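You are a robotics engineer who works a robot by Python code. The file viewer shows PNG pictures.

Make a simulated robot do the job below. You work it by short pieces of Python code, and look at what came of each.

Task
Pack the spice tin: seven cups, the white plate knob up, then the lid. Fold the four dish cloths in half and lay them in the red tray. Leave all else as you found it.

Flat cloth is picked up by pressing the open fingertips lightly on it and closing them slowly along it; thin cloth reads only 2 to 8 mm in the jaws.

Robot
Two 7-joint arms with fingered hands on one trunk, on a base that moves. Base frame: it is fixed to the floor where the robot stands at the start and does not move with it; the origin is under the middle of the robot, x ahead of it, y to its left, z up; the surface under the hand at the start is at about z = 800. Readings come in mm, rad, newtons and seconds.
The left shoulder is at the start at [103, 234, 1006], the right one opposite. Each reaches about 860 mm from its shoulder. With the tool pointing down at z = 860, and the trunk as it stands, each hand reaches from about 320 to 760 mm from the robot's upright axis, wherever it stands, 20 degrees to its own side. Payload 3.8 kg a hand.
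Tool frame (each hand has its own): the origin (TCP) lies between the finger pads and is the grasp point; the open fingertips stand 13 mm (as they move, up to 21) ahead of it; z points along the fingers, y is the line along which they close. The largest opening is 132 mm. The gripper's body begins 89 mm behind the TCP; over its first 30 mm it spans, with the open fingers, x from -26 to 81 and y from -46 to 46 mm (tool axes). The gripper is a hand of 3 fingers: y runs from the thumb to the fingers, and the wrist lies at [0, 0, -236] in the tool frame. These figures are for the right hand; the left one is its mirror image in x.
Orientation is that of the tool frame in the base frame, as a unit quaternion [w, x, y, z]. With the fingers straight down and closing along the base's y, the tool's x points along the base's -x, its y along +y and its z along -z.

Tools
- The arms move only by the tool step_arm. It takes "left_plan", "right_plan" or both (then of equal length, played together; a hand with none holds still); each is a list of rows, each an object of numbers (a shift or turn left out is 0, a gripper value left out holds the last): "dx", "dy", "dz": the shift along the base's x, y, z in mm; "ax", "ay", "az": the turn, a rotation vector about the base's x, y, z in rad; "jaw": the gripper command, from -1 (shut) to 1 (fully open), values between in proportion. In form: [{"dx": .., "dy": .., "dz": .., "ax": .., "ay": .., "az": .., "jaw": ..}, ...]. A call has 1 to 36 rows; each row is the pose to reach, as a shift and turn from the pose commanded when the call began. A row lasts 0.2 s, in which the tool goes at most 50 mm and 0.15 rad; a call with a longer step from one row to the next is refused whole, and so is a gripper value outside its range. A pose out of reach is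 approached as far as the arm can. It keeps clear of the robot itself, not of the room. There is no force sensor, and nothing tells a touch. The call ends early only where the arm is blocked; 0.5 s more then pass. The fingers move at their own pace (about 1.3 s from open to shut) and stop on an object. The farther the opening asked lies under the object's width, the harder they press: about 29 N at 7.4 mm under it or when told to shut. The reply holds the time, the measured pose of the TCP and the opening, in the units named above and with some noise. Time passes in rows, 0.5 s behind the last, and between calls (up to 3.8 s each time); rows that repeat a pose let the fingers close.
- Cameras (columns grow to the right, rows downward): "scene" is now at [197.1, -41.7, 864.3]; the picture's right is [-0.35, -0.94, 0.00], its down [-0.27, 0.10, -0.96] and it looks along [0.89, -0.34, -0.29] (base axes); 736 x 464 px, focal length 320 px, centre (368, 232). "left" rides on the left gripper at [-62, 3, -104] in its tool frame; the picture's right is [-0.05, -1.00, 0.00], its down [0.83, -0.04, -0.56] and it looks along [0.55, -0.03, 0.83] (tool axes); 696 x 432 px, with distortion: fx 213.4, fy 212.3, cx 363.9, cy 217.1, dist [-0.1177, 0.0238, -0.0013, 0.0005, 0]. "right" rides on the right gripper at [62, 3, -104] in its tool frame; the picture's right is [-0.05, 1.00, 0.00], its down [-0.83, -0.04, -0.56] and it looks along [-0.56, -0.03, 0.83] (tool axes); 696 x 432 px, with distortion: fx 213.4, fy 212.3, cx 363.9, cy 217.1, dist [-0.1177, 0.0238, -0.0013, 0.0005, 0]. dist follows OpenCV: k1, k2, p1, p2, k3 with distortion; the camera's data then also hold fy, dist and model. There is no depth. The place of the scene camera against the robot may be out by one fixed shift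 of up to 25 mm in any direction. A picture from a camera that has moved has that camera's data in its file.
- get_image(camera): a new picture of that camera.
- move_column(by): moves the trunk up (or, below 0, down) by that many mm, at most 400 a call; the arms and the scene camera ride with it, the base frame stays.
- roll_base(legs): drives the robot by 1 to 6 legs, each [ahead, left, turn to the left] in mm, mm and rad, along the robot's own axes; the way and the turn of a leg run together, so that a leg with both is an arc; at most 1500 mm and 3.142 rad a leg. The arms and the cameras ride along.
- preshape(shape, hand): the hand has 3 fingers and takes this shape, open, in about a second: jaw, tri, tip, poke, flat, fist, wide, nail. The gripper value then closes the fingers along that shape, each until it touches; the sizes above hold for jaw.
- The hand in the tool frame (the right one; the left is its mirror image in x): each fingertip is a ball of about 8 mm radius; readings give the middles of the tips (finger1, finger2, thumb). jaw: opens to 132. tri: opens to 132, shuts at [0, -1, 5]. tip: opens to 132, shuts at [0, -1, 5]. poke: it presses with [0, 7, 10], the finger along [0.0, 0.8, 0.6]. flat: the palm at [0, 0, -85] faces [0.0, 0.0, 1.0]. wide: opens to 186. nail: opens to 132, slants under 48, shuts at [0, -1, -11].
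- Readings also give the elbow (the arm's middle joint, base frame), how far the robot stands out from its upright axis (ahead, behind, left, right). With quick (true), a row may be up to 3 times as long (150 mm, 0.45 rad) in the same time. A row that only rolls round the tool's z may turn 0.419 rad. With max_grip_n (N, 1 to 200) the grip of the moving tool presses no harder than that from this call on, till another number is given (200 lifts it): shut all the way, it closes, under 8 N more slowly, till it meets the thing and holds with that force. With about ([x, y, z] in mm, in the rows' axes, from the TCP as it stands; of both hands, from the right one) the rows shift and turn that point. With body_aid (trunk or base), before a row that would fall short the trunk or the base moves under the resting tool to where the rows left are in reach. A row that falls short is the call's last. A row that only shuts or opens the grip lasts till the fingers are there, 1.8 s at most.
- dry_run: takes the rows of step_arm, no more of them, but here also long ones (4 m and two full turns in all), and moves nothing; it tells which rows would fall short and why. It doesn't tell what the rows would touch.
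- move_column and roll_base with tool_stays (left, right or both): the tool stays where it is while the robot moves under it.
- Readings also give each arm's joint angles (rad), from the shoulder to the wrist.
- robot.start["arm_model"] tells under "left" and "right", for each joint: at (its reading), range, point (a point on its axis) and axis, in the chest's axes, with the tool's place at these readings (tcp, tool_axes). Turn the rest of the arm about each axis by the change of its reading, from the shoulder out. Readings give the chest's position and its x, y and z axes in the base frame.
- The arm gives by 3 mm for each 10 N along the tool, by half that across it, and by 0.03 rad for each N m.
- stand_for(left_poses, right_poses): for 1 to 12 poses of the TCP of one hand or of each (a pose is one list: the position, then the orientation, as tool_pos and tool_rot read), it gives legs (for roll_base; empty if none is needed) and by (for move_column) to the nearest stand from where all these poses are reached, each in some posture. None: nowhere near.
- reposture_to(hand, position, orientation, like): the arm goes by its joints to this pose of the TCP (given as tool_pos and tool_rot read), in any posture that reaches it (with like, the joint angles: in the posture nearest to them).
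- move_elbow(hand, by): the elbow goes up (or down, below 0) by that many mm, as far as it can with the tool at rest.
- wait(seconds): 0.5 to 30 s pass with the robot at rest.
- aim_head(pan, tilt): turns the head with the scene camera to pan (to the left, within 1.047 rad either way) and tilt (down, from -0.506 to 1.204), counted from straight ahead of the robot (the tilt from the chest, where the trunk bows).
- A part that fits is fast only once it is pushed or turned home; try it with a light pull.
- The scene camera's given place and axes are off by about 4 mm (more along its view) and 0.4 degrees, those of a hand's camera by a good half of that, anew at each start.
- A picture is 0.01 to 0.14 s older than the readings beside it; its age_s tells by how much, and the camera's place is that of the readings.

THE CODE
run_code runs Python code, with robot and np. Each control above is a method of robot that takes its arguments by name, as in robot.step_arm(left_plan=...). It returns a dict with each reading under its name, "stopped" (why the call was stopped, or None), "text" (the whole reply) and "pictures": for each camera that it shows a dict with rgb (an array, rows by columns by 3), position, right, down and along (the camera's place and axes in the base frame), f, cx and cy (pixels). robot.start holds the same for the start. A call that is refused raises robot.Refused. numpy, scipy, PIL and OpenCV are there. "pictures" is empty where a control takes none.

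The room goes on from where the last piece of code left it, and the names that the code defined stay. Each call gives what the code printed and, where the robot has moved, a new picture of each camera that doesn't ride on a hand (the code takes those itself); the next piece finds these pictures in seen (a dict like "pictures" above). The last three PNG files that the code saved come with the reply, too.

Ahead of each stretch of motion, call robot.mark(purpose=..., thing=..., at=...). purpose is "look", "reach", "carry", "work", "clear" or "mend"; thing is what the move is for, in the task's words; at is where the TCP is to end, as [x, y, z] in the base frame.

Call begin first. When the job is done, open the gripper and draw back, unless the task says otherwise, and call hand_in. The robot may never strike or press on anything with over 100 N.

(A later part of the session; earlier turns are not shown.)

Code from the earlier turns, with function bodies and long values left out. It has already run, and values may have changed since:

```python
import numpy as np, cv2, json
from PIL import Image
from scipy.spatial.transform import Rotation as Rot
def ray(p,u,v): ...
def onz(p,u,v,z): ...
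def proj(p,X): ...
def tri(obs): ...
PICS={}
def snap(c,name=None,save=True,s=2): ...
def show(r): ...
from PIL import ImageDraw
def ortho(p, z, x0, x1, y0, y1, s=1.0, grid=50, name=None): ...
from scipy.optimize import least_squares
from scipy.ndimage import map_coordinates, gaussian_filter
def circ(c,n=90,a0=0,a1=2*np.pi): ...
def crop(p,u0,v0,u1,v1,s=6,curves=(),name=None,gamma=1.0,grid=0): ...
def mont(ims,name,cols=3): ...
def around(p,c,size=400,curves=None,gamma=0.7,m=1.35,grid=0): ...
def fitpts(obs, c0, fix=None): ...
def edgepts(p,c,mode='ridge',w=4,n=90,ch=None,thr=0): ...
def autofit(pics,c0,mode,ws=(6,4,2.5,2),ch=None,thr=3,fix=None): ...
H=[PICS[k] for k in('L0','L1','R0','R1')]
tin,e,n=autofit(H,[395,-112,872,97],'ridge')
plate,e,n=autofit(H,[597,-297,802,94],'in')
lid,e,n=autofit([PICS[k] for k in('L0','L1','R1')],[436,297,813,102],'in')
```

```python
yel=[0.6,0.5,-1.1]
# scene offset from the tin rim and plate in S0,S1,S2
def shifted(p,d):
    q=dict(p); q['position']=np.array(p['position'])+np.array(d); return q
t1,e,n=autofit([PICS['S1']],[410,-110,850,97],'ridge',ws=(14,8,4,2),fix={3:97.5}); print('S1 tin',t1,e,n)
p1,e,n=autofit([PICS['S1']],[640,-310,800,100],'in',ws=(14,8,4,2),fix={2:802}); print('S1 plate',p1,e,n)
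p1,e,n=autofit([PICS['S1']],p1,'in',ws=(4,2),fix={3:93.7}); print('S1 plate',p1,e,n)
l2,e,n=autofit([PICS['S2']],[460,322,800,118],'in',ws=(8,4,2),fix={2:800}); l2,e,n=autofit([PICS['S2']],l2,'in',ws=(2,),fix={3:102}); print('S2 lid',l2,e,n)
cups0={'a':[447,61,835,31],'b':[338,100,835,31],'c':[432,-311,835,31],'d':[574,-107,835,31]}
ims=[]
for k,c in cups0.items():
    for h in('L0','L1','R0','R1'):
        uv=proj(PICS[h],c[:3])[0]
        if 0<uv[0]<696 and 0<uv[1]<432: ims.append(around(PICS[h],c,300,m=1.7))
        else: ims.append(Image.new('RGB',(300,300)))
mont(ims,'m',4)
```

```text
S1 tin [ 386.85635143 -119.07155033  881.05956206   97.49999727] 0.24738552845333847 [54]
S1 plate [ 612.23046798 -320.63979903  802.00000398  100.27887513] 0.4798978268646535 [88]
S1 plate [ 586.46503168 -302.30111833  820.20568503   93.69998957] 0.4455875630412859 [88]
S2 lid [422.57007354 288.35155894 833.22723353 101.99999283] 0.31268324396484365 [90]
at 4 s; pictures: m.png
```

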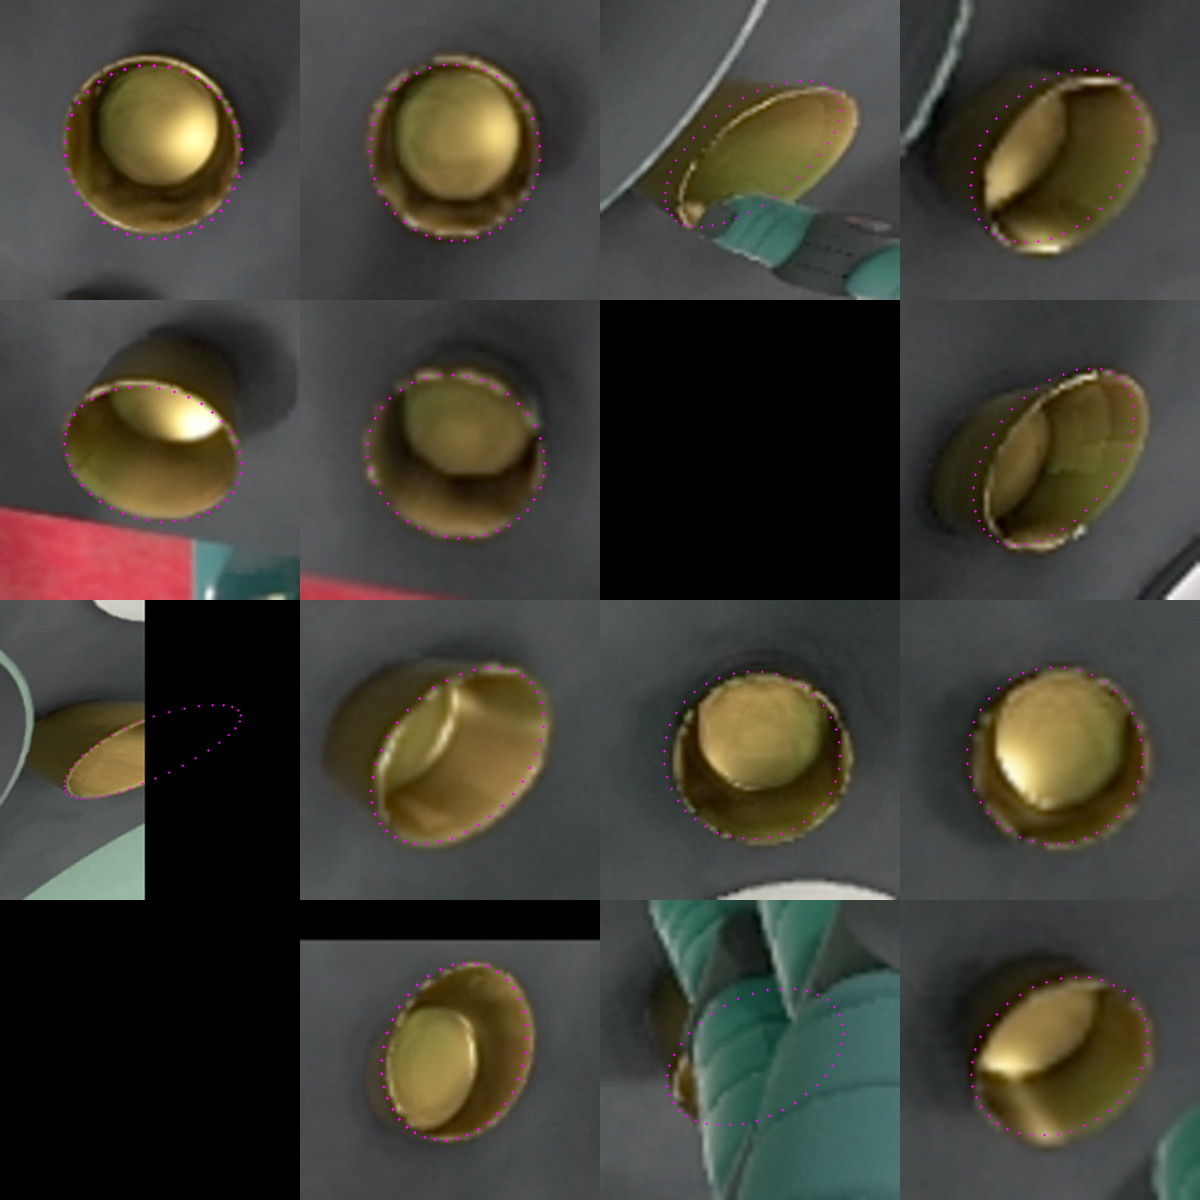

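```python
CAL={'left':np.zeros(6),'right':np.zeros(6),'scene':np.zeros(6)}; SOFF=np.array([9.5,7.5,-17.])
RAW=dict(PICS)
def camof(p): return 'scene' if 'dist' not in p else p['cam']
for k,p in RAW.items():
    p['cam']={'L':'left','R':'right','S':'scene'}[k[0]]
def cal(p,C=None,S=None):
    C=CAL if C is None else C; S=SOFF if S is None else S
    c=C[p['cam']]; M=np.stack([p['right'],p['down'],p['along']],1)
    U,_,Vt=np.linalg.svd(M); M=U@Vt
    M2=M@Rot.from_rotvec(c[3:]).as_matrix()
    q=dict(p); q['position']=np.array(p['position'])+M@c[:3]+(S if p['cam']=='scene' else 0)
    q['right'],q['down'],q['along']=M2[:,0],M2[:,1],M2[:,2]; return q
def recal():
    for k,p in RAW.items(): PICS[k]=cal(p)
def snap(c,name=None,save=True,s=2):
    r=robot.get_image(camera=c); p=dict(r['pictures'][c]); p['cam']=c
    q=cal(p)
    if name: RAW[name]=p; PICS[name]=q
    if save:
        im=Image.fromarray(p['rgb']); im.resize((im.width*s,im.height*s),Image.LANCZOS).save((name or c)+'.png')
    return q
recal()
S1=PICS['S1']
for k,(u,v) in {'c':(1087,710),'d':(652,646),'e':(661,552),'f':(537,553),'g':(484,615)}.items(): print(k,onz(S1,u/2-.25,v/2-.25,837))
cups0={'a':[449,62,837,30.5],'b':[339,100,837,30.5],'c':[433,-310,837,30.5],'d':[574,-107,837,30.5]}
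for k,(u,v) in {'e':(661,552),'f':(537,553),'g':(484,615)}.items(): cups0[k]=list(onz(S1,u/2-.25,v/2-.25,837))+[30.5]
vis={'a':['L0','L1','R0','R1','S2'],'b':['L0','L1','R1','S2'],'c':['L1','R0','R1','S1'],'d':['L1','R1','S1'],'e':['R0','R1','S1'],'f':['R1','S1'],'g':['S1']}
cups={};ims=[]
for k in cups0:
    c,e,n=autofit([PICS[h] for h in vis[k]],cups0[k],'ridge',ws=(3,2,1.5),ch=[.5,.5,0],fix={2:837} if k in 'fg' else None); cups[k]=c; print(k,c.round(1),round(e,2),n)
    ims+=[around(PICS[h],c,240,m=1.5) for h in vis[k]]
mont(ims,'m',6)
```

```text
c [ 433.31204437 -310.29094649  837.        ]
d [ 573.97863239 -107.78021456  837.        ]
e [ 706.53385139 -147.11106248  837.        ]
f [740.60811117 -50.91374805 837.        ]
g [650.52053941 -10.00134624 837.        ]
a [450.2  61.8 839.4  29.6] 0.85 [81, 83, 53, 63, 70]
b [340.9 100.4 840.5  29.6] 0.89 [7, 57, 73, 77]
c [ 433.3 -307.9  839.    29.3] 0.72 [79, 64, 48, 86]
d [ 573.2 -107.6  838.    29.4] 0.83 [70, 50, 82]
e [ 699.3 -145.9  838.3   28. ] 1.01 [69, 46, 65]
f [740.9 -49.6 837.   27.9] 1.42 [58, 75]
g [650.  -10.1 837.   28.3] 0.76 [77]
at 4 s; pictures: m.png
```

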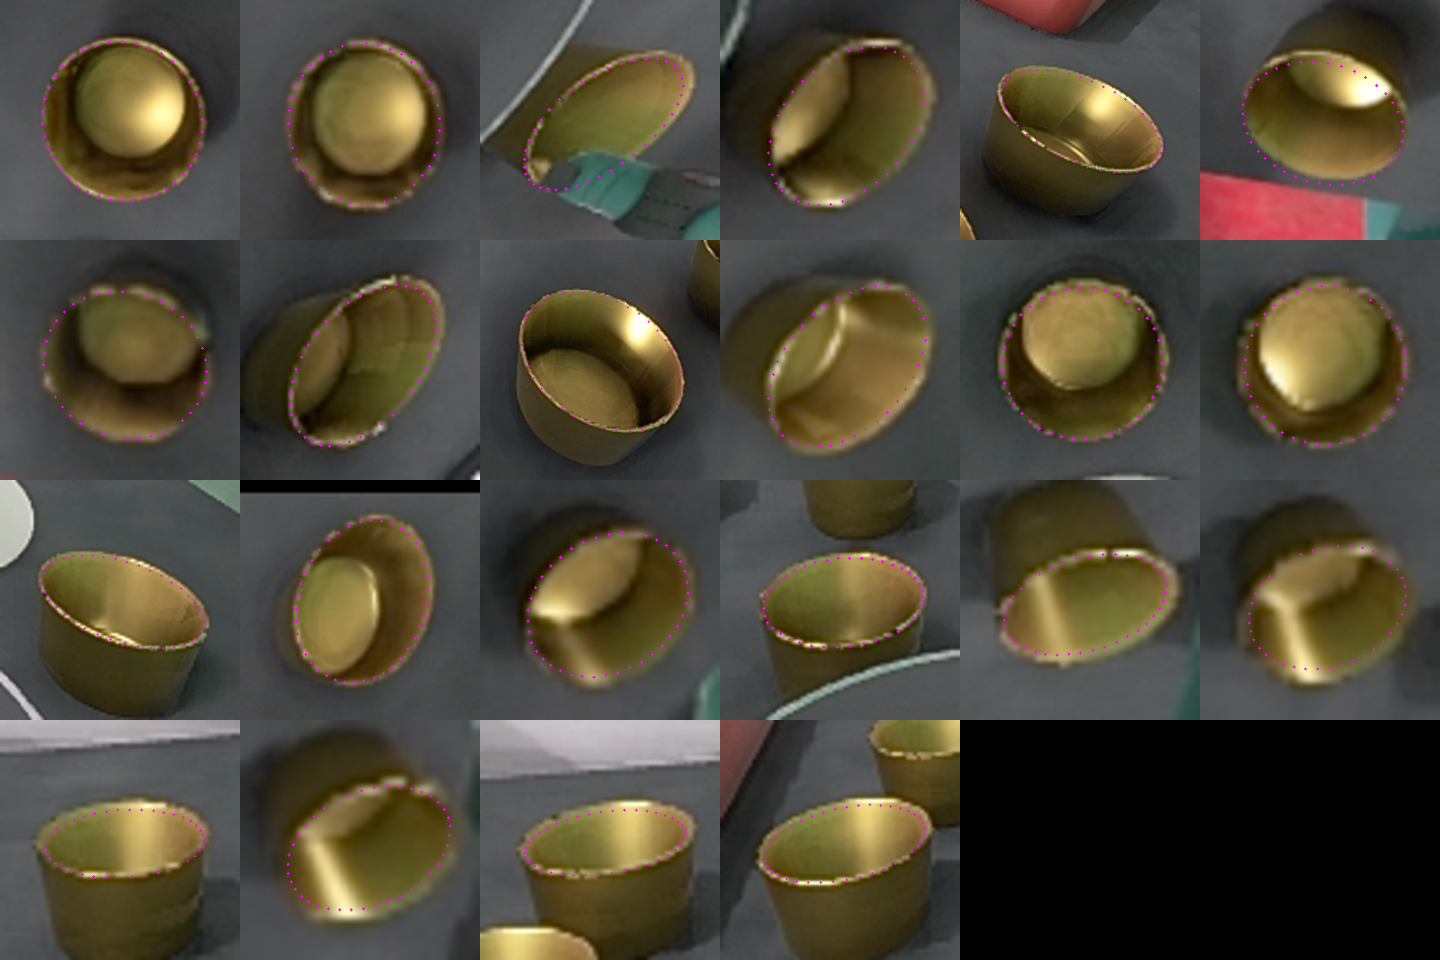

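```python
np.set_printoptions(precision=4,suppress=True,linewidth=150)
for c in('left','right','scene'):
    for i in range(4):
        r=robot.get_image(camera=c); p=r['pictures'][c]
        print(c,p['position'],p['along'],p['right'], {k:v for k,v in r.items() if 'tool' in k})
print(r.keys())
for k in('L0','L1','R0','R1'): print(k,RAW[k]['position'],RAW[k]['along'])
print([m for m in dir(robot) if not m.startswith('_')])
```

```text
left [ 499.3   47.1 1199.9] [-0.5543 -0.0311 -0.8318] [ 0.0529 -0.9986  0.002 ] {}
left [ 499.3   47.1 1199.9] [-0.5543 -0.0311 -0.8318] [ 0.0529 -0.9986  0.002 ] {}
left [ 499.3   47.1 1199.9] [-0.5543 -0.0311 -0.8318] [ 0.0529 -0.9986  0.002 ] {}
left [ 499.3   47.1 1199.9] [-0.5543 -0.0311 -0.8318] [ 0.0529 -0.9986  0.002 ] {}
right [ 335.1 -311.8 1278.3] [ 0.5551 -0.0303 -0.8312] [ 0.0527  0.9986 -0.0012] {}
right [ 335.1 -311.8 1278.3] [ 0.5551 -0.0303 -0.8312] [ 0.0527  0.9986 -0.0012] {}
right [ 335.1 -311.8 1278.3] [ 0.5551 -0.0303 -0.8312] [ 0.0527  0.9986 -0.0012] {}
right [ 335.1 -311.8 1278.3] [ 0.5551 -0.0303 -0.8312] [ 0.0527  0.9986 -0.0012] {}
scene [ 188.1   74.4 1042.3] [ 0.5959  0.5548 -0.5806] [ 0.6814 -0.7319  0.    ] {}
scene [ 188.1   74.4 1042.3] [ 0.5959  0.5548 -0.5806] [ 0.6814 -0.7319  0.    ] {}
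scene [ 188.1   74.4 1042.3] [ 0.5959  0.5548 -0.5806] [ 0.6814 -0.7319  0.    ] {}
scene [ 188.1   74.4 1042.3] [ 0.5959  0.5548 -0.5806] [ 0.6814 -0.7319  0.    ] {}
dict_keys(['stopped', 'text', 'taken', 'pictures'])
L0 [ 498.9   46.2 1019.7] [-0.5533 -0.0288 -0.8325]
L1 [ 500.7   47.  1197.5] [-0.5551 -0.0307 -0.8312]
R0 [ 334.  -310.2 1097.7] [ 0.5548 -0.0285 -0.8315]
R1 [ 336.5 -311.2 1276.5] [ 0.5515 -0.031  -0.8336]
['Refused', 'start']
at 4 s; pictures: none, as the robot has not moved
```

```python
snap('left','L2',False);snap('right','R2',False)
def undist(p,pts):
    pts=np.array(pts,float).reshape(-1,1,2); f=p['f']; fy=p.get('fy',f)
    if 'dist' in p:
        K=np.array([[f,0,p['cx']],[0,fy,p['cy']],[0,0,1.]])
        xy=cv2.undistortPointsIter(pts,K,np.array(p['dist'],float),None,None,(3,100,1e-9))[:,0]
    else: xy=(pts[:,0]-[p['cx'],p['cy']])/f
    return np.c_[xy,np.ones(len(xy))]
def cuppts(p,c,w=2.5):
    # outer silhouette on the far side (gold against dark table), ridge on the near side
    o=np.array(p['position']); v=np.array(c[:2])-o[:2]
    pts=edgepts(p,[c[0],c[1],c[2],c[3]+0.6],'in',w,ch=[.7,.5,-1.2],thr=6,n=72)
    if len(pts)==0: return pts
    X=np.array([onz(p,u,vv,c[2]) for u,vv in pts]); nrm=(X[:,:2]-c[:2]); nrm/=np.linalg.norm(nrm,axis=1)[:,None]
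    vis_=((X[:,:2]-o[:2])*nrm).sum(1)/(o[2]-c[2])>-0.08
    return pts[vis_]
OBJ={'tin':tin.copy(),'plate':plate.copy(),'lid':lid.copy()}
for k in cups: OBJ[k]=np.array([cups[k][0],cups[k][1],839,29.9])
OBJ['e'][0]+=1; OBJ['f'][0]-=3
VIS={'tin':['L0','L1','L2','R0','R1','R2','S1'],'plate':['L1','L2','R0','R1','R2','S1'],'lid':['L0','L1','L2','R1','R2','S2']}
for k in vis: VIS[k]=vis[k]+[h[0]+'2' for h in vis[k] if h in('L1','R1')]
def collect(w):
    O=[]
    for k in OBJ:
        for h in VIS[k]:
            p=PICS[h]
            if k=='tin': O.append((k,h,edgepts(p,OBJ[k],'ridge',w,thr=8),0))
            elif k in('plate','lid'): O.append((k,h,edgepts(p,OBJ[k],'in',w,thr=25),0))
            else:
                O.append((k,h,cuppts(p,OBJ[k],w),1))
                pts=edgepts(p,OBJ[k],'ridge',w,ch=[.5,.5,0],thr=12,n=72)
                if len(pts):
                    c=OBJ[k];o=p['position'];X=np.array([onz(p,u,vv,c[2]) for u,vv in pts]); nrm=(X[:,:2]-c[:2]); nrm/=np.linalg.norm(nrm,axis=1)[:,None]
                    O.append((k,h,pts[((X[:,:2]-o[:2])*nrm).sum(1)<0],0))
    return [(k,h,undist(RAW[h],pts),m) for k,h,pts,m in O if len(pts)>2]
def BA(O):
    global SOFF
    names=list(OBJ); hs=sorted({o[1] for o in O}); cn=[k for k in names if len(k)==1]
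    def unpack(x):
        C={'left':x[0:6],'right':x[6:12],'scene':x[12:18]}; S=x[18:21]; ob={}
        i=21
        for k in('tin','plate','lid'): ob[k]=x[i:i+4]; i+=4
        zc,rc,dr=x[i:i+3]; i+=3
        for k in cn: ob[k]=np.array([x[i],x[i+1],zc,rc]); i+=2
        N={h:x[i+6*j:i+6*j+6] for j,h in enumerate(hs)}
        return C,S,ob,dr,N
    x0=np.concatenate([CAL['left'],CAL['right'],CAL['scene'],SOFF,OBJ['tin'],OBJ['plate'],OBJ['lid'],[839,29.9,0.6]]+[OBJ[k][:2] for k in cn]+[np.zeros(6*len(hs))])
    def res(x):
        C,S,ob,dr,N=unpack(x); out=[]; cam={}
        for h in hs:
            q=cal(RAW[h],{RAW[h]['cam']:C[RAW[h]['cam']]+N[h]},S); cam[h]=(q['position'],np.stack([q['right'],q['down'],q['along']]),q['f'])
        for k,h,xy,m in O:
            o,M,f=cam[h]; d=xy@M; c=ob[k]; t=(c[2]-o[2])/d[:,2]; X=o+d*t[:,None]
            e=(np.hypot(X[:,0]-c[0],X[:,1]-c[1])-c[3]-m*dr)*f/t*np.abs(d[:,2]/np.linalg.norm(d,axis=1))**.5
            out.append(np.sign(e)*np.sqrt(2*(np.sqrt(1+(e/.3)**2)-1))*0.5)
        for c in('left','right'): out.append(C[c]/np.array([1.3,1.3,2,.003,.003,.003]))
        out.append(C['scene']/np.array([2.5,2.5,4,.005,.005,.005])); out.append(S/15)
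        for h in hs: out.append(N[h]/(np.array([.7,.7,.7,.002,.002,.002]) if h[0]!='S' else np.array([.7,.7,.7,.001,.001,.001])))
        return np.concatenate(out)
    s=least_squares(res,x0,x_scale='jac'); C,S,ob,dr,N=unpack(s.x)
    for c in C: CAL[c]=C[c].copy()
    SOFF=S.copy()
    for k in ob: OBJ[k]=np.array(ob[k])
    recal()
    for h in hs: PICS[h]=cal(RAW[h],{RAW[h]['cam']:CAL[RAW[h]['cam']]+N[h]})
    return s,dr,N
for w in(3,2,1.5):
    s,dr,N=BA(collect(w))
print(s.cost,dr,CAL,SOFF)
for k in OBJ: print(k,OBJ[k].round(1))
for h in N: print(h,N[h])
def cone(c,rb,zb=800): return [circ([c[0],c[1],c[2],c[3]+dr],50),circ([c[0],c[1],zb,rb],50)]
mont([around(PICS[h],OBJ[k],480,curves=cone(OBJ[k],26),m=1.9) for k,h in[('a','S0'),('b','S2'),('a','S2'),('c','S1'),('g','S1'),('a','L0')]],'m')
mont([crop(PICS['S2'],340,185,400,235,10,grid=10),crop(PICS['S1'],415,285,475,335,10,grid=10),crop(PICS['L0'],85,130,145,180,10,grid=10),crop(PICS['R0'],350,225,410,275,10,grid=10)],'m2',2)
```

```text
199.08451629251374 1.1720998273998073 {'left': array([-1.3295,  0.217 , -1.3994,  0.0015, -0.0003, -0.0013]), 'right': array([-1.3934, -0.3136,  0.9121, -0.0014, -0.0003, -0.0002]), 'scene': array([-1.1772,  0.2809,  2.3075, -0.0051,  0.001 ,  0.0042])} [  6.3559   7.6932 -14.6021]
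tin [ 396.1 -110.7  862.5   98.4]
plate [ 598.8 -297.3  798.3   94.5]
lid [434.5 302.3 810.1 104.2]
a [450.5  63.5 836.3  30.2]
b [340.6 102.3 836.3  30.2]
c [ 434.  -310.4  836.3   30.2]
d [ 575.6 -107.3  836.3   30.2]
e [ 704.2 -146.3  836.3   30.2]
f [743.8 -50.3 836.3  30.2]
g [652.4  -9.3 836.3  30.2]
L0 [-0.5099  0.1393 -0.4442 -0.0008  0.0006  0.    ]
L1 [ 0.0905 -0.3258  0.3098  0.001  -0.0008 -0.0006]
L2 [ 0.0339  0.2493 -0.037   0.0005  0.      0.    ]
R0 [-1.1962  0.4037 -0.1882 -0.0004 -0.0008 -0.0001]
R1 [-0.0054 -0.0696  0.1919 -0.0003  0.0001 -0.0003]
R2 [ 0.7976 -0.425   0.108   0.0001  0.0005  0.0003]
S1 [-0.0209 -0.0199  0.0848 -0.0001  0.     -0.0003]
S2 [-0.0714  0.042  -0.0141 -0.0001  0.      0.0005]
at 4 s; pictures: m.png, m2.png
```

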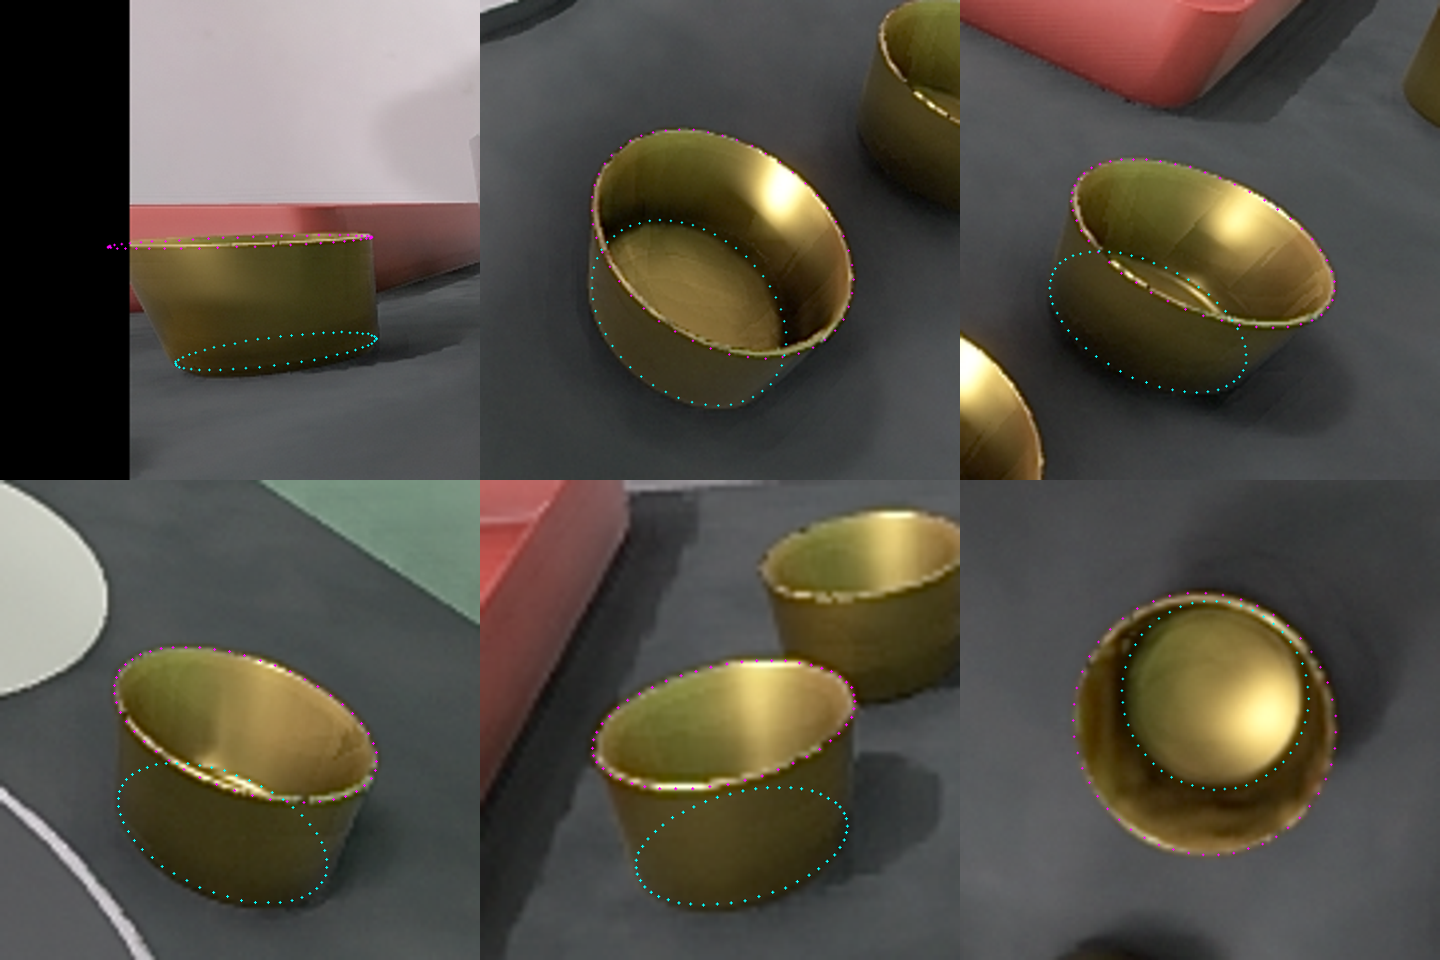

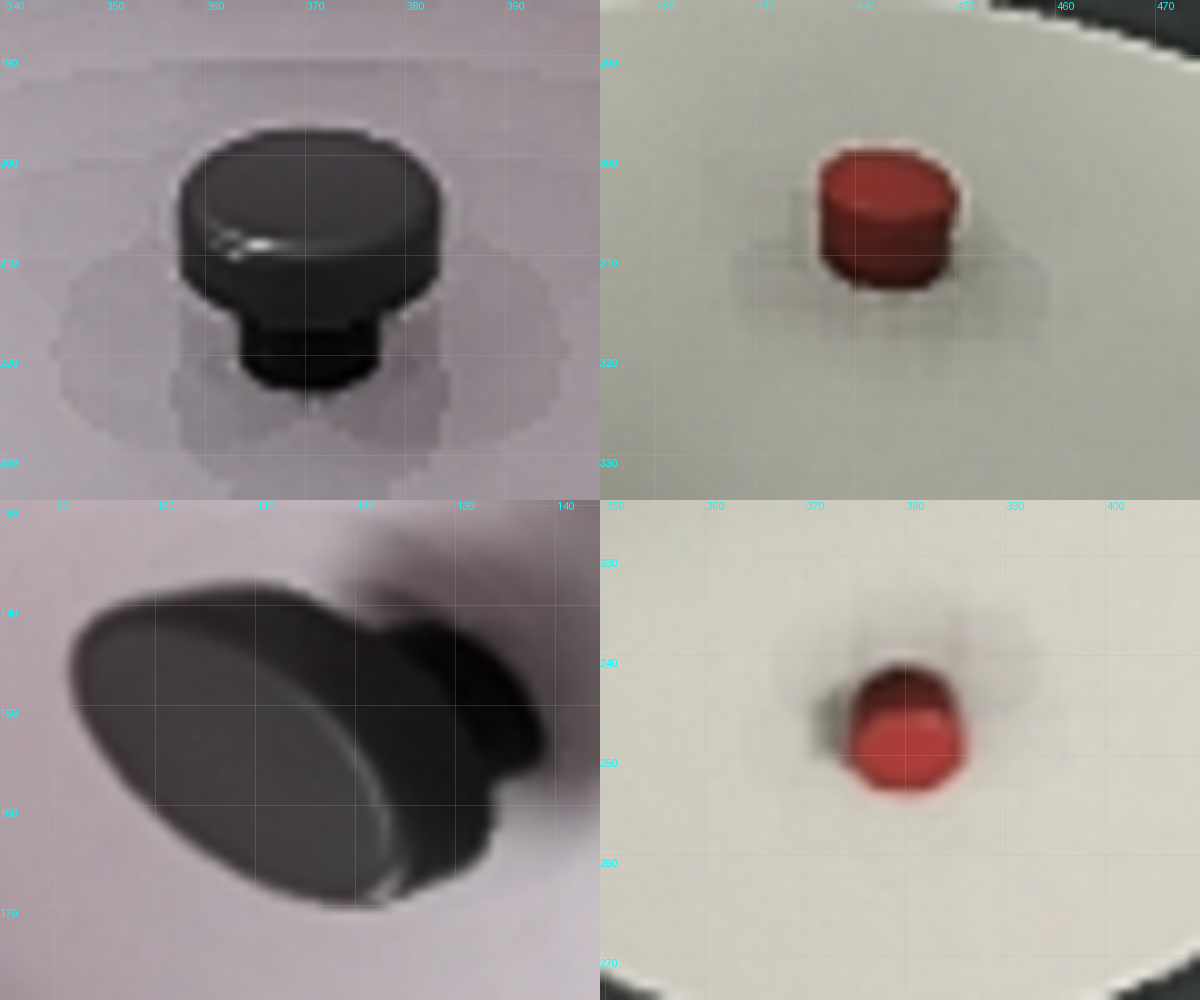

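```python
print('plate knob top',tri([(PICS['S1'],443.3,302.8),(PICS['R0'],380.2,249.6)]))
print('lid knob top',tri([(PICS['S2'],370.5,203.7),(PICS['L0'],106.5,155.5)]))
pk=tri([(PICS['S1'],443.3,302.8),(PICS['R0'],380.2,249.6)])[0]; lk=tri([(PICS['S2'],370.5,203.7),(PICS['L0'],106.5,155.5)])[0]
def cs(c,l): return [circ([c[0],c[1],z,r],40) for z,r in l]
mont([crop(PICS['S2'],340,185,400,235,10,cs(lk,[(lk[2]-1,15),(lk[2]-10,15),(lk[2]-23,8)])),crop(PICS['S1'],415,285,475,335,10,cs(pk,[(pk[2],10),(pk[2]-16,10)])),crop(PICS['L0'],85,130,145,180,10,cs(lk,[(lk[2]-1,15),(lk[2]-10,15),(lk[2]-23,8)])),crop(PICS['R0'],350,225,410,275,10,cs(pk,[(pk[2],10),(pk[2]-16,10)]))],'m2',2)
t=OBJ['tin'];l=OBJ['lid']
mont([crop(PICS['S0'],160,60,600,300,3,cs(t,[(t[2],99.7),(799,99.7)]),gamma=.6),crop(PICS['S2'],260,170,480,300,6,cs(l,[(l[2],l[3]),(799,l[3])]),gamma=.6)],'m',1)
mont([ortho(PICS[k],799,300,700,380,800,s=1.6,grid=50) for k in('S2','L2','R2','L0')],'m3',2)
```

```text
plate knob top (array([ 598.5926, -297.2811,  811.2543]), [0.25575929420722965, 0.2557592942070403])
lid knob top (array([435.1096, 303.5922, 833.6054]), [0.9493115460346171, 0.9493115460344526])
at 4 s; pictures: m2.png, m.png, m3.png
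```

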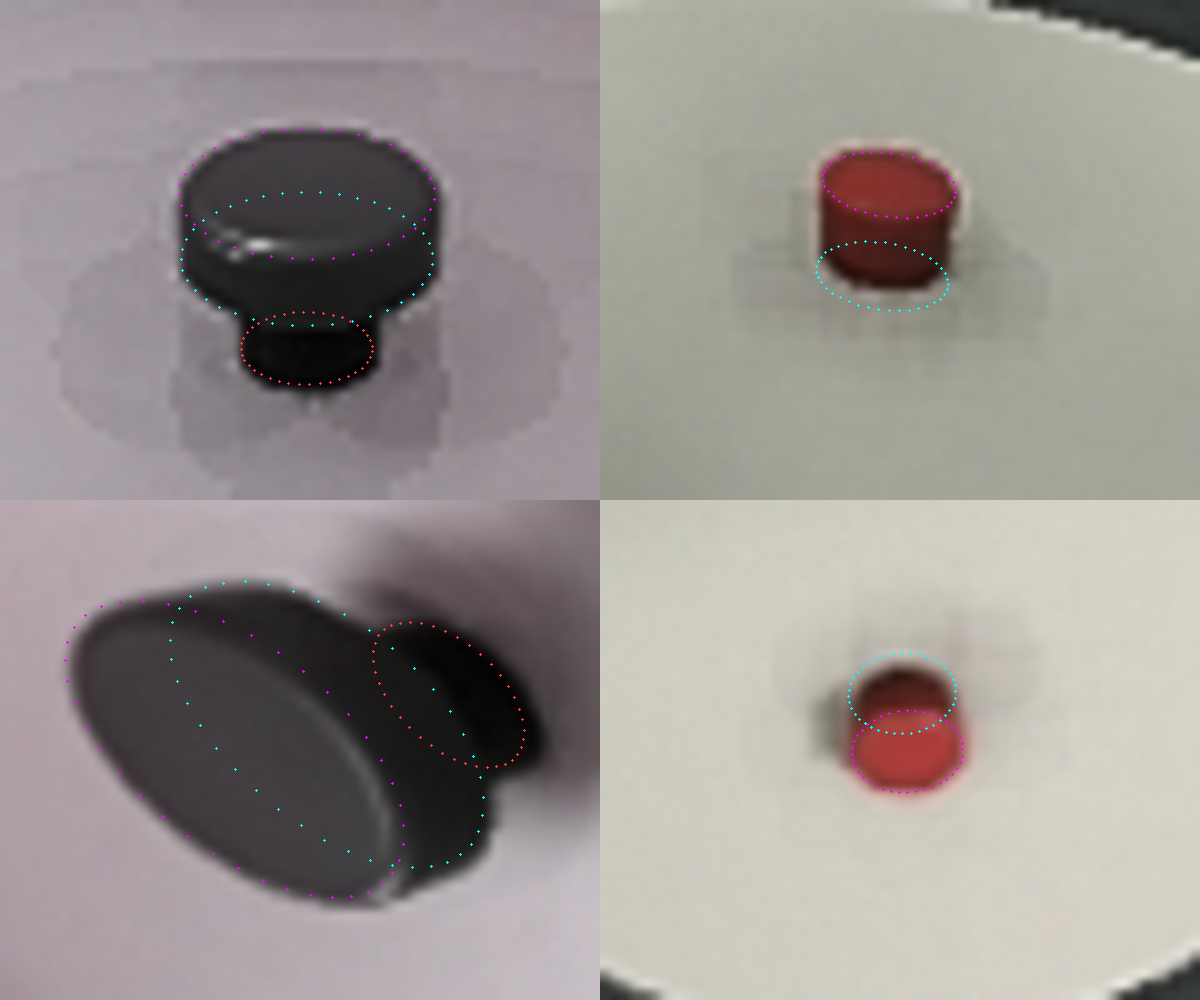

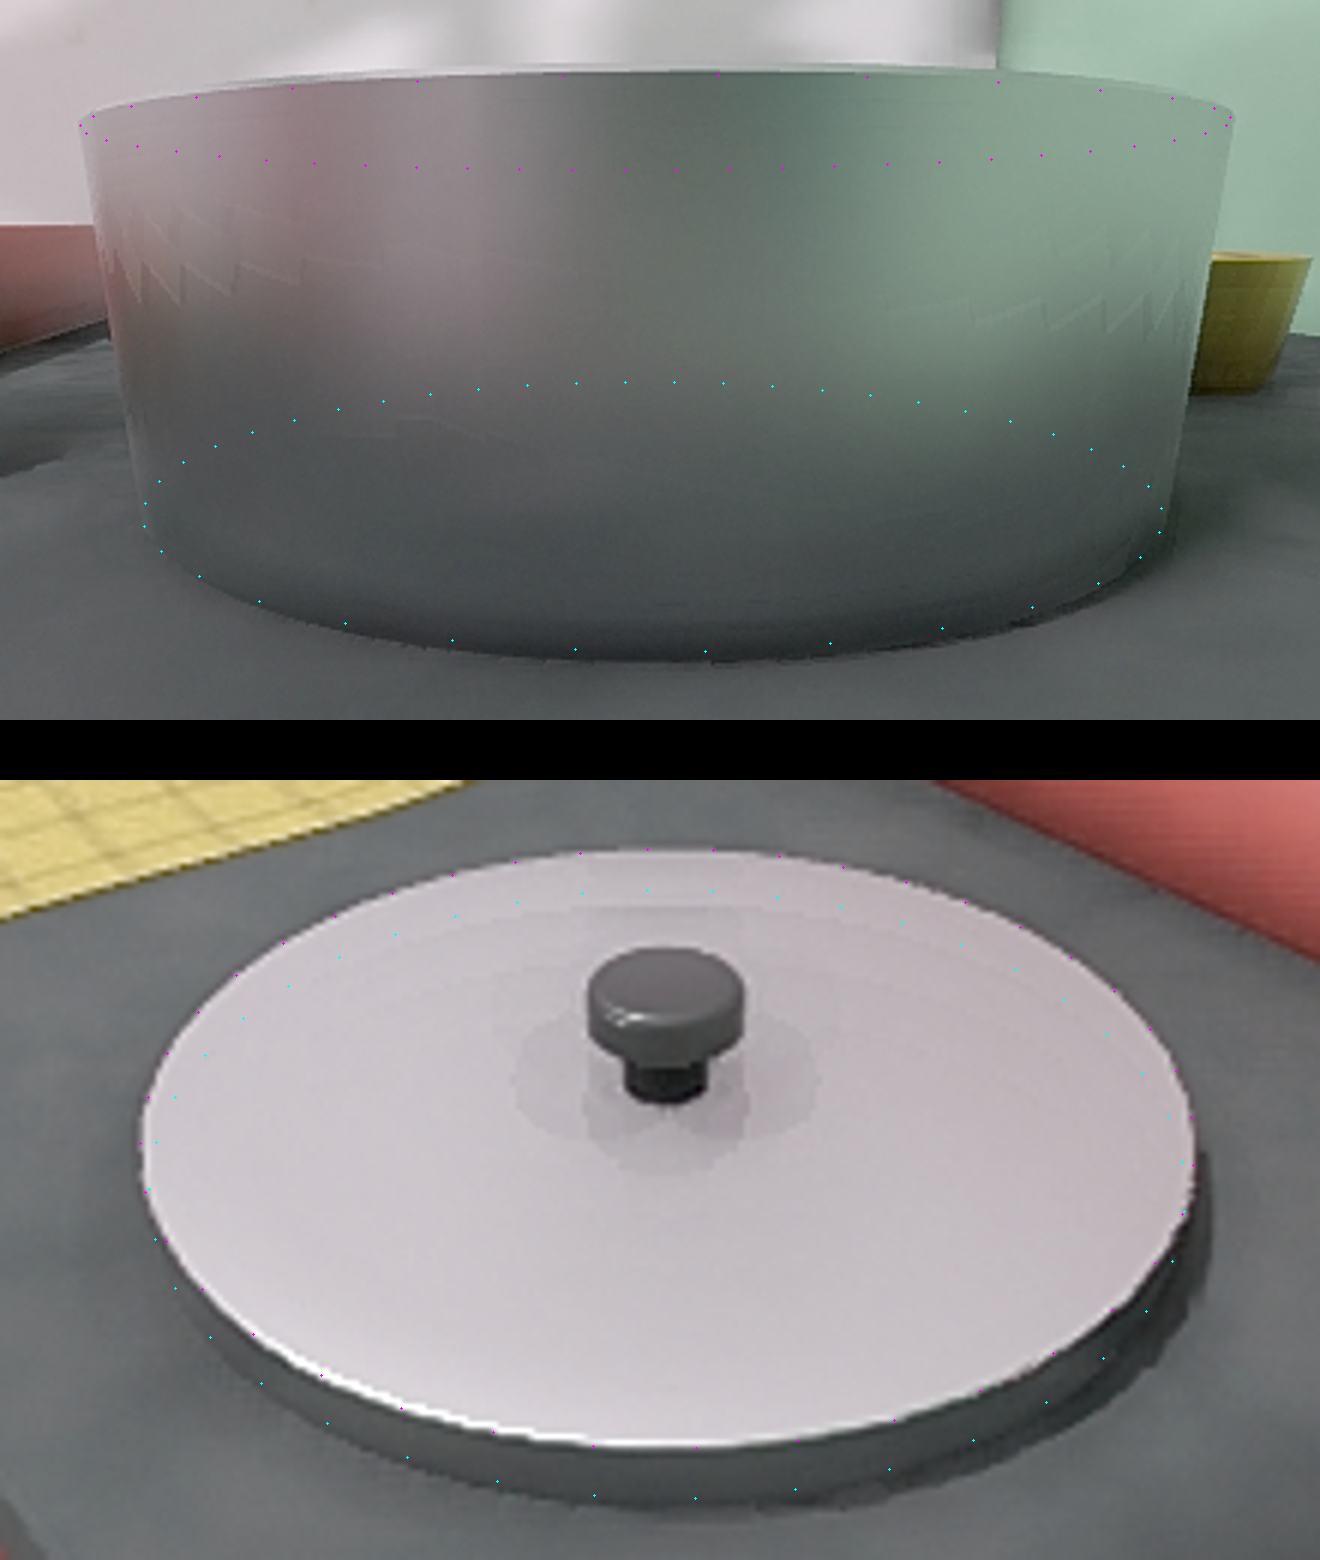

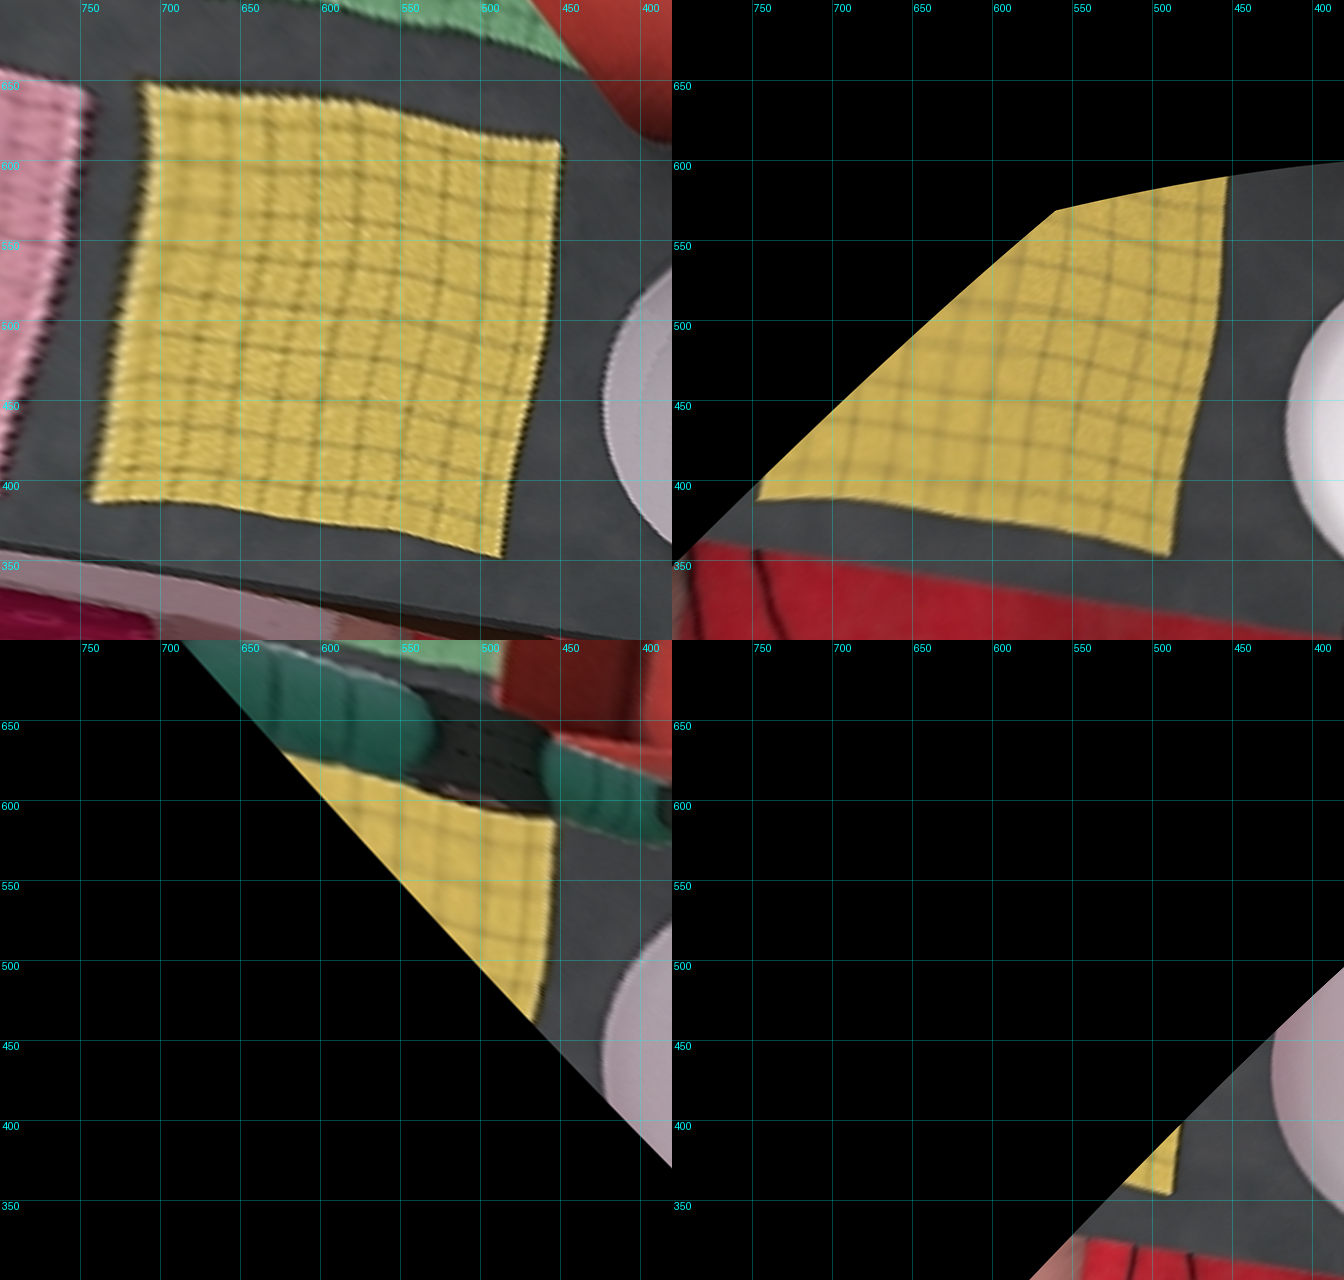

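```python
AM=robot.start['arm_model']
def q2R(q): return Rot.from_quat([q[1],q[2],q[3],q[0]])
def R2q(R): x=R.as_quat(); return [float(x[3]),float(x[0]),float(x[1]),float(x[2])]
def fk(hand,q,chest):
    m=AM[hand]; R=np.eye(3); t=np.zeros(3); pts=[];axs=[]
    for i in range(7):
        p=np.array(m['point'][i]); a=np.array(m['axis'][i]); a=a/np.linalg.norm(a)
        pts.append(R@p+t); axs.append(R@a)
        Ri=Rot.from_rotvec(a*(q[i]-m['at'][i])).as_matrix()
        t=R@(p-Ri@p)+t; R=R@Ri
    cp,cA=chest; cR=np.array(cA).T
    tcp=cR@(R@np.array(m['tcp'])+t)+cp; Rt=cR@R@np.array(m['tool_axes']).T
    return tcp,Rt,np.array(pts)@cR.T+cp,np.array(axs)@cR.T
def chest_of(r): return np.array(r['chest position']),np.array(r['chest axes'])
LAST=dict(clock=2.7)
r_col=dict({'chest position':[-15.6,0.3,1182.1],'chest axes':[[0.9913,0,-0.1316],[0,1,0],[0.1316,0,0.9913]]})
ch=chest_of(r_col)
qL=np.array([1.719,0.689,-1.023,1.614,-1.433,1.84,-0.251]);qR=np.array([2.084,-0.195,1.513,1.803,1.26,2.007,0.288])
for h,q in(('left',qL),('right',qR)):
    t,R,p,a=fk(h,q,ch); print(t,p.round(0))
def ik(hand,pos,R,q0,chest,qref=None,it=60,wnull=0.15):
    q=np.array(q0,float); rg=np.array(AM[hand]['range']); Rm=R.as_matrix()
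    for i in range(it):
        t,Rt,p,a=fk(hand,q,chest)
        e=np.r_[(pos-t)/300,Rot.from_matrix(Rm@Rt.T).as_rotvec()]
        J=np.vstack([np.cross(a,t-p).T/300,a.T])
        if np.linalg.norm(e)<1e-3 and qref is None: break
        free=np.ones(7,bool)
        for _ in range(3):
            Jf=J*free; Ji=Jf.T@np.linalg.inv(Jf@Jf.T+2e-3*np.eye(6)); dq=Ji@e
            if qref is not None and i<it-10: dq+=(np.eye(7)-Ji@Jf)@((qref-q)*free)*wnull
            bad=((q+dq<rg[:,0])|(q+dq>rg[:,1]))&free
            if not bad.any(): break
            q=np.where(bad,np.clip(q+dq,rg[:,0],rg[:,1]),q); free&=~bad
        q=np.clip(q+dq*min(1,0.3/max(1e-9,np.abs(dq).max())),rg[:,0],rg[:,1])
    t,Rt,p,a=fk(hand,q,chest)
    return q,np.linalg.norm(pos-t),Rot.from_matrix(Rm@Rt.T).magnitude(),p[3]
def ori(phi,lean=0,leandir=None):
    # tool y points along azimuth phi (deg); the wrist leans by lean (deg) toward azimuth leandir (default: the thumb's side)
    a=np.radians(phi); y=np.array([np.cos(a),np.sin(a),0]); z=np.array([0,0,-1.]); R=Rot.from_matrix(np.stack([np.cross(y,z),y,z],1))
    if lean:
        b=np.radians(phi+180 if leandir is None else leandir); ax=np.cross([0,0,1],[np.cos(b),np.sin(b),0]); R=Rot.from_rotvec(ax*np.radians(lean))*R
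    return R
d=robot.dry_run(right_plan=[dict(dx=36,dy=-20,dz=-345)]); print(d)
d=robot.dry_run(right_plan=[dict(dx=300,dy=170,dz=-345)]); print(d['text'])
d=robot.dry_run(left_plan=[dict(dx=300,dy=-90,dz=-265)]); print(d['text'])
for h,p,ph in(('left',[744,-50,826],135),('right',[744,-50,826],200),('right',[704,-146,826],180),('left',[434,-310,826],110),('left',[600,-297,815],110)):
    print(h,p,robot.stand_for(**{h+'_poses':[p+R2q(ori(ph))]})['text'])
```

```text
[ 437.559    43.5356 1091.8011] [[   4.  174. 1179.]
 [  27.  236. 1199.]
 [ 118.  267. 1211.]
 [ 338.  313. 1246.]
 [ 389.  232. 1275.]
 [ 438.   43. 1328.]
 [ 438.   43. 1273.]]
[ 396.9713 -315.9182 1172.1921] [[   4. -174. 1179.]
 [  26. -234. 1206.]
 [ 103. -177. 1222.]
 [ 296.  -69. 1274.]
 [ 346. -140. 1323.]
 [ 398. -316. 1408.]
 [ 398. -316. 1354.]]
{'stopped': None, 'text': 'every row is in reach\nright fingertips at the last pose, as now bent (base frame): [[420.0, -262.0, 824.0], [444.0, -262.0, 824.0], [432.0, -411.0, 825.0]]', 'every row is in reach': '', 'right fingertips at the last pose, as now bent (base frame)': [[420.0, -262.0, 824.0], [444.0, -262.0, 824.0], [432.0, -411.0, 825.0]], 'pictures': {}}
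right hand would fall short: row 1 (row 1: the arm is stretched; short by 88.0 mm and 0.0 rad; the last pose is in reach with the trunk moved by -100.0 mm; with body_aid the robot looks for a place from which the rows are in reach)
right fingertips at the last pose, as now bent (base frame): [[684.0, -72.0, 824.0], [708.0, -72.0, 824.0], [696.0, -221.0, 825.0]]
left hand would fall short: row 1 (row 1: the arm is stretched; short by 184.0 mm and 0.0 rad; no clear posture reaches the last pose from here; it does with the base 200.0 mm ahead and 0.0 to the left and the trunk moved by -150.0; with body_aid the robot looks for a place from which the rows are in reach)
left fingertips at the last pose, as now bent (base frame): [[749.0, 27.0, 825.0], [725.0, 27.0, 825.0], [737.0, -122.0, 826.0]]
left [744, -50, 826] legs: [[75.0, -75.0, 0.0], [0.0, 0.0, -0.524]]
by: -100.0
right [744, -50, 826] legs: [[150.0, 0.0, 0.0], [0.0, 0.0, 0.262]]
by: -100.0
right [704, -146, 826] legs: [[150.0, 0.0, 0.0]]
by: -100.0
left [434, -310, 826] legs: [[75.0, -75.0, 0.0], [0.0, 0.0, -0.524]]
by: 0.0
left [600, -297, 815] legs: [[75.0, -75.0, 0.0], [0.0, 0.0, -0.524]]
by: -100.0
at 4 s; pictures: scene
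```

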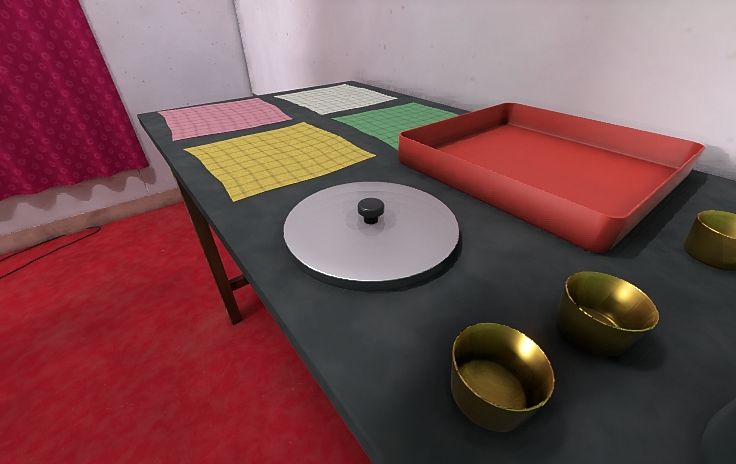

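```python
from scipy.spatial.transform import Slerp
CMD={'left':[np.array([438.4,43.3,1095.6]),ori(90),131.9],'right':[np.array([397.4,-315.8,1175.2]),ori(90),131.9]}
ST={}
def W(p=None,R=None,o=None,v=220,b=25,w=0.68): return dict(p=p,R=R,o=o,v=v,b=b,w=w)
def dense(hand,wps,start=None):
    p,R,o=start or CMD[hand]; P_=[np.array(p,float)];R_=[R];O_=[o];V=[];B=[0];Wm=[]
    for k in wps:
        P_.append(np.array(k['p'],float) if k['p'] is not None else P_[-1]); R_.append(k['R'] if k['R'] is not None else R_[-1]); O_.append(k['o'] if k['o'] is not None else O_[-1]); V.append(k['v']);B.append(k['b']);Wm.append(k['w'])
    n=len(wps); B[-1]=0; L=[np.linalg.norm(P_[i+1]-P_[i]) for i in range(n)]
    def at(s):
        i=min(int(s),n-1); f=s-i
        return P_[i]+f*(P_[i+1]-P_[i]), R_[i]*Rot.from_rotvec(f*(R_[i].inv()*R_[i+1]).as_rotvec()), O_[i]+f*(O_[i+1]-O_[i]), i
    S=np.linspace(0,n,60*n+1); out=[]
    for s in S:
        p,R,o,i=at(s); j=int(round(s))
        if 0<j<n and B[j]>0 and L[j-1]>1e-6 and L[j]>1e-6:
            f0=min(.5,B[j]/L[j-1]); f1=min(.5,B[j]/L[j]); u=None
            if j-f0<s<=j: u=.5*(s-(j-f0))/f0
            elif j<s<j+f1: u=.5+.5*(s-j)/f1
            if u is not None: p=(1-u)**2*at(j-f0)[0]+2*u*(1-u)*P_[j]+u*u*at(j+f1)[0]
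        out.append((p,R,o,V[i],Wm[i]))
    return out
def timing(D,acc=0.35):
    c=np.array([max(np.linalg.norm(b[0]-a[0])/min(a[3],b[3]),(a[1].inv()*b[1]).magnitude()/a[4],abs(b[2]-a[2])/100,1e-5) for a,b in zip(D,D[1:])])
    return np.r_[0,np.cumsum(c)]
def ease(n,T):
    # n rows; trapezoid in normalised path time
    if n<=2: return np.arange(1,n+1)/n
    wgt=np.ones(n); wgt[0]=0.6; wgt[-1]=0.5
    return np.cumsum(wgt)/wgt.sum()
def sample(D,t,u):
    x=u*t[-1]; i=min(np.searchsorted(t,x,side='right')-1,len(D)-2); f=(x-t[i])/(t[i+1]-t[i]); a,b=D[i],D[i+1]
    return a[0]+f*(b[0]-a[0]), a[1]*Rot.from_rotvec(f*(a[1].inv()*b[1]).as_rotvec()), a[2]+f*(b[2]-a[2])
def plan(sync=True,**hw):
    Ds={h:dense(h,w) for h,w in hw.items()}; Ts={h:timing(D) for h,D in Ds.items()}
    ns={h:max(1,int(np.ceil(t[-1]/0.2+(0.9 if t[-1]>0.25 else 0)))) for h,t in Ts.items()}; n=max(ns.values()); out={}
    for h in hw:
        m=n if sync else ns[h]; out[h]=[sample(Ds[h],Ts[h],u) for u in ease(m,0)]; out[h]+=[out[h][-1]]*(n-m)
    return out
def torows(h,poses):
    p0,R0,_=CMD[h]; rows=[]
    for p,R,o in poses:
        d=p-p0; a=(R*R0.inv()).as_rotvec()
        rows.append(dict(dx=float(d[0]),dy=float(d[1]),dz=float(d[2]),ax=float(a[0]),ay=float(a[1]),az=float(a[2]),jaw=float(np.clip(o/66-1,-1,1))))
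    return rows
def meas(h): return np.array(ST[h+'_tool_pos']),q2R(ST[h+'_tool_rot'])
def upd(r): ST.update({k:v for k,v in r.items() if k not in('pictures',)})
def rep(hands=('left','right')):
    for h in hands:
        p,R=meas(h); print(h,'pos',p,'err',(p-CMD[h][0]).round(1),'rerr',(R*CMD[h][1].inv()).as_rotvec().round(3),'open',ST[h+'_opening'],'elbow',ST[h+'_elbow'],'q',ST[h+'_joint angles'],'tips',ST[h+'_fingertips'])
    print('t',ST['clock'],'stopped',ST['stopped'],'out',ST['stands out'],'chest',ST['chest position'],'base',ST['robot x, y, heading'])
def play(pl,quiet=False,**kw):
    n=len(next(iter(pl.values())))
    for i in range(0,n,36):
        r=robot.step_arm(**{h+'_plan':torows(h,v[i:i+36]) for h,v in pl.items()},**kw); upd(r)
        for h,v in pl.items(): CMD[h]=list(v[i:i+36][-1])
        bad=r['stopped'] or any(np.linalg.norm(meas(h)[0]-CMD[h][0])>12 for h in pl)
        if bad:
            print('!!',r['text']); raise RuntimeError('stopped')
    if not quiet: rep(pl.keys())
    return r
def go(sync=True,quiet=False,kw={},**hw): return play(plan(sync,**hw),quiet,**kw)
def dry(**hw):
    pl=plan(**hw); n=len(next(iter(pl.values()))); idx=np.unique(np.linspace(0,n-1,min(n,36)).astype(int))
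    t=robot.dry_run(**{h+'_plan':torows(h,[v[i] for i in idx]) for h,v in pl.items()})['text']; print(n,'rows:',' | '.join(l for l in t.split('\n') if 'fingertips at' not in l))
def grip(h,o,**kw):
    p,R,_=CMD[h]; return play({h:[(p,R,o)]},**kw)
def e2(a): return np.array([np.cos(np.radians(a)),np.sin(np.radians(a)),0])
UP=np.array([0,0,1.]); LEAN=9; ZG=829.5; OFF=26.0
def cuptcp(c,phi,z=ZG): return np.array([c[0],c[1],z])-OFF*e2(phi)
robot.mark(purpose='look',thing='the spice tin',at=[438,43,1095])
r=robot.aim_head(pan=-0.25,tilt=0.8); upd(r); rep()
g=cuptcp(OBJ['a'],90); Rg=ori(90,LEAN)
robot.mark(purpose='reach',thing='first cup',at=list(map(float,g)))
w=[W(g+UP*45,Rg,24)]
dry(left=w); go(left=w)
snap('left','L3');p=snap('scene','S3',False)
```

```text
left pos [ 436.9   43.6 1095.7] err [-1.5  0.3  0.1] rerr [-0.002  0.     0.002] open 131.8 elbow [336.0, 313.8, 1247.0] q [1.721, 0.691, -1.019, 1.614, -1.429, 1.841, -0.25] tips [[-11.5, 73.2, 4.9], [11.7, 74.0, 4.7], [0.4, -74.7, 4.0]]
right pos [ 397.  -317.  1173.6] err [-0.4 -1.2 -1.6] rerr [-0.004 -0.002  0.   ] open 131.9 elbow [292.5, -67.5, 1277.9] q [2.086, -0.195, 1.511, 1.805, 1.26, 2.007, 0.286] tips [[11.6, 73.9, 4.7], [-11.4, 74.4, 5.5], [0.2, -74.9, 3.7]]
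t 6.1 stopped None out [524.0, 280.0, 380.0, 401.0] chest [-17.1, -0.5, 1182.2] base [-0.5, 2.1, -0.0]
7 rows: every row is in reach
left pos [448.6  38.  872.1] err [-1.9  0.5 -2.4] rerr [ 0.003 -0.002  0.002] open 34.8 elbow [345.5, 279.3, 1152.8] q [1.508, 0.504, -1.374, 1.508, -1.73, 1.58, -0.258] tips [[-12.3, 21.3, 5.8], [11.2, 22.1, 5.6], [0.3, -32.1, 4.9]]
t 8.0 stopped None out [536.0, 280.0, 340.0, 401.0] chest [-17.3, -0.5, 1182.4] base [-0.5, 2.1, -0.0]
at 8 s; pictures: scene, L3.png
```

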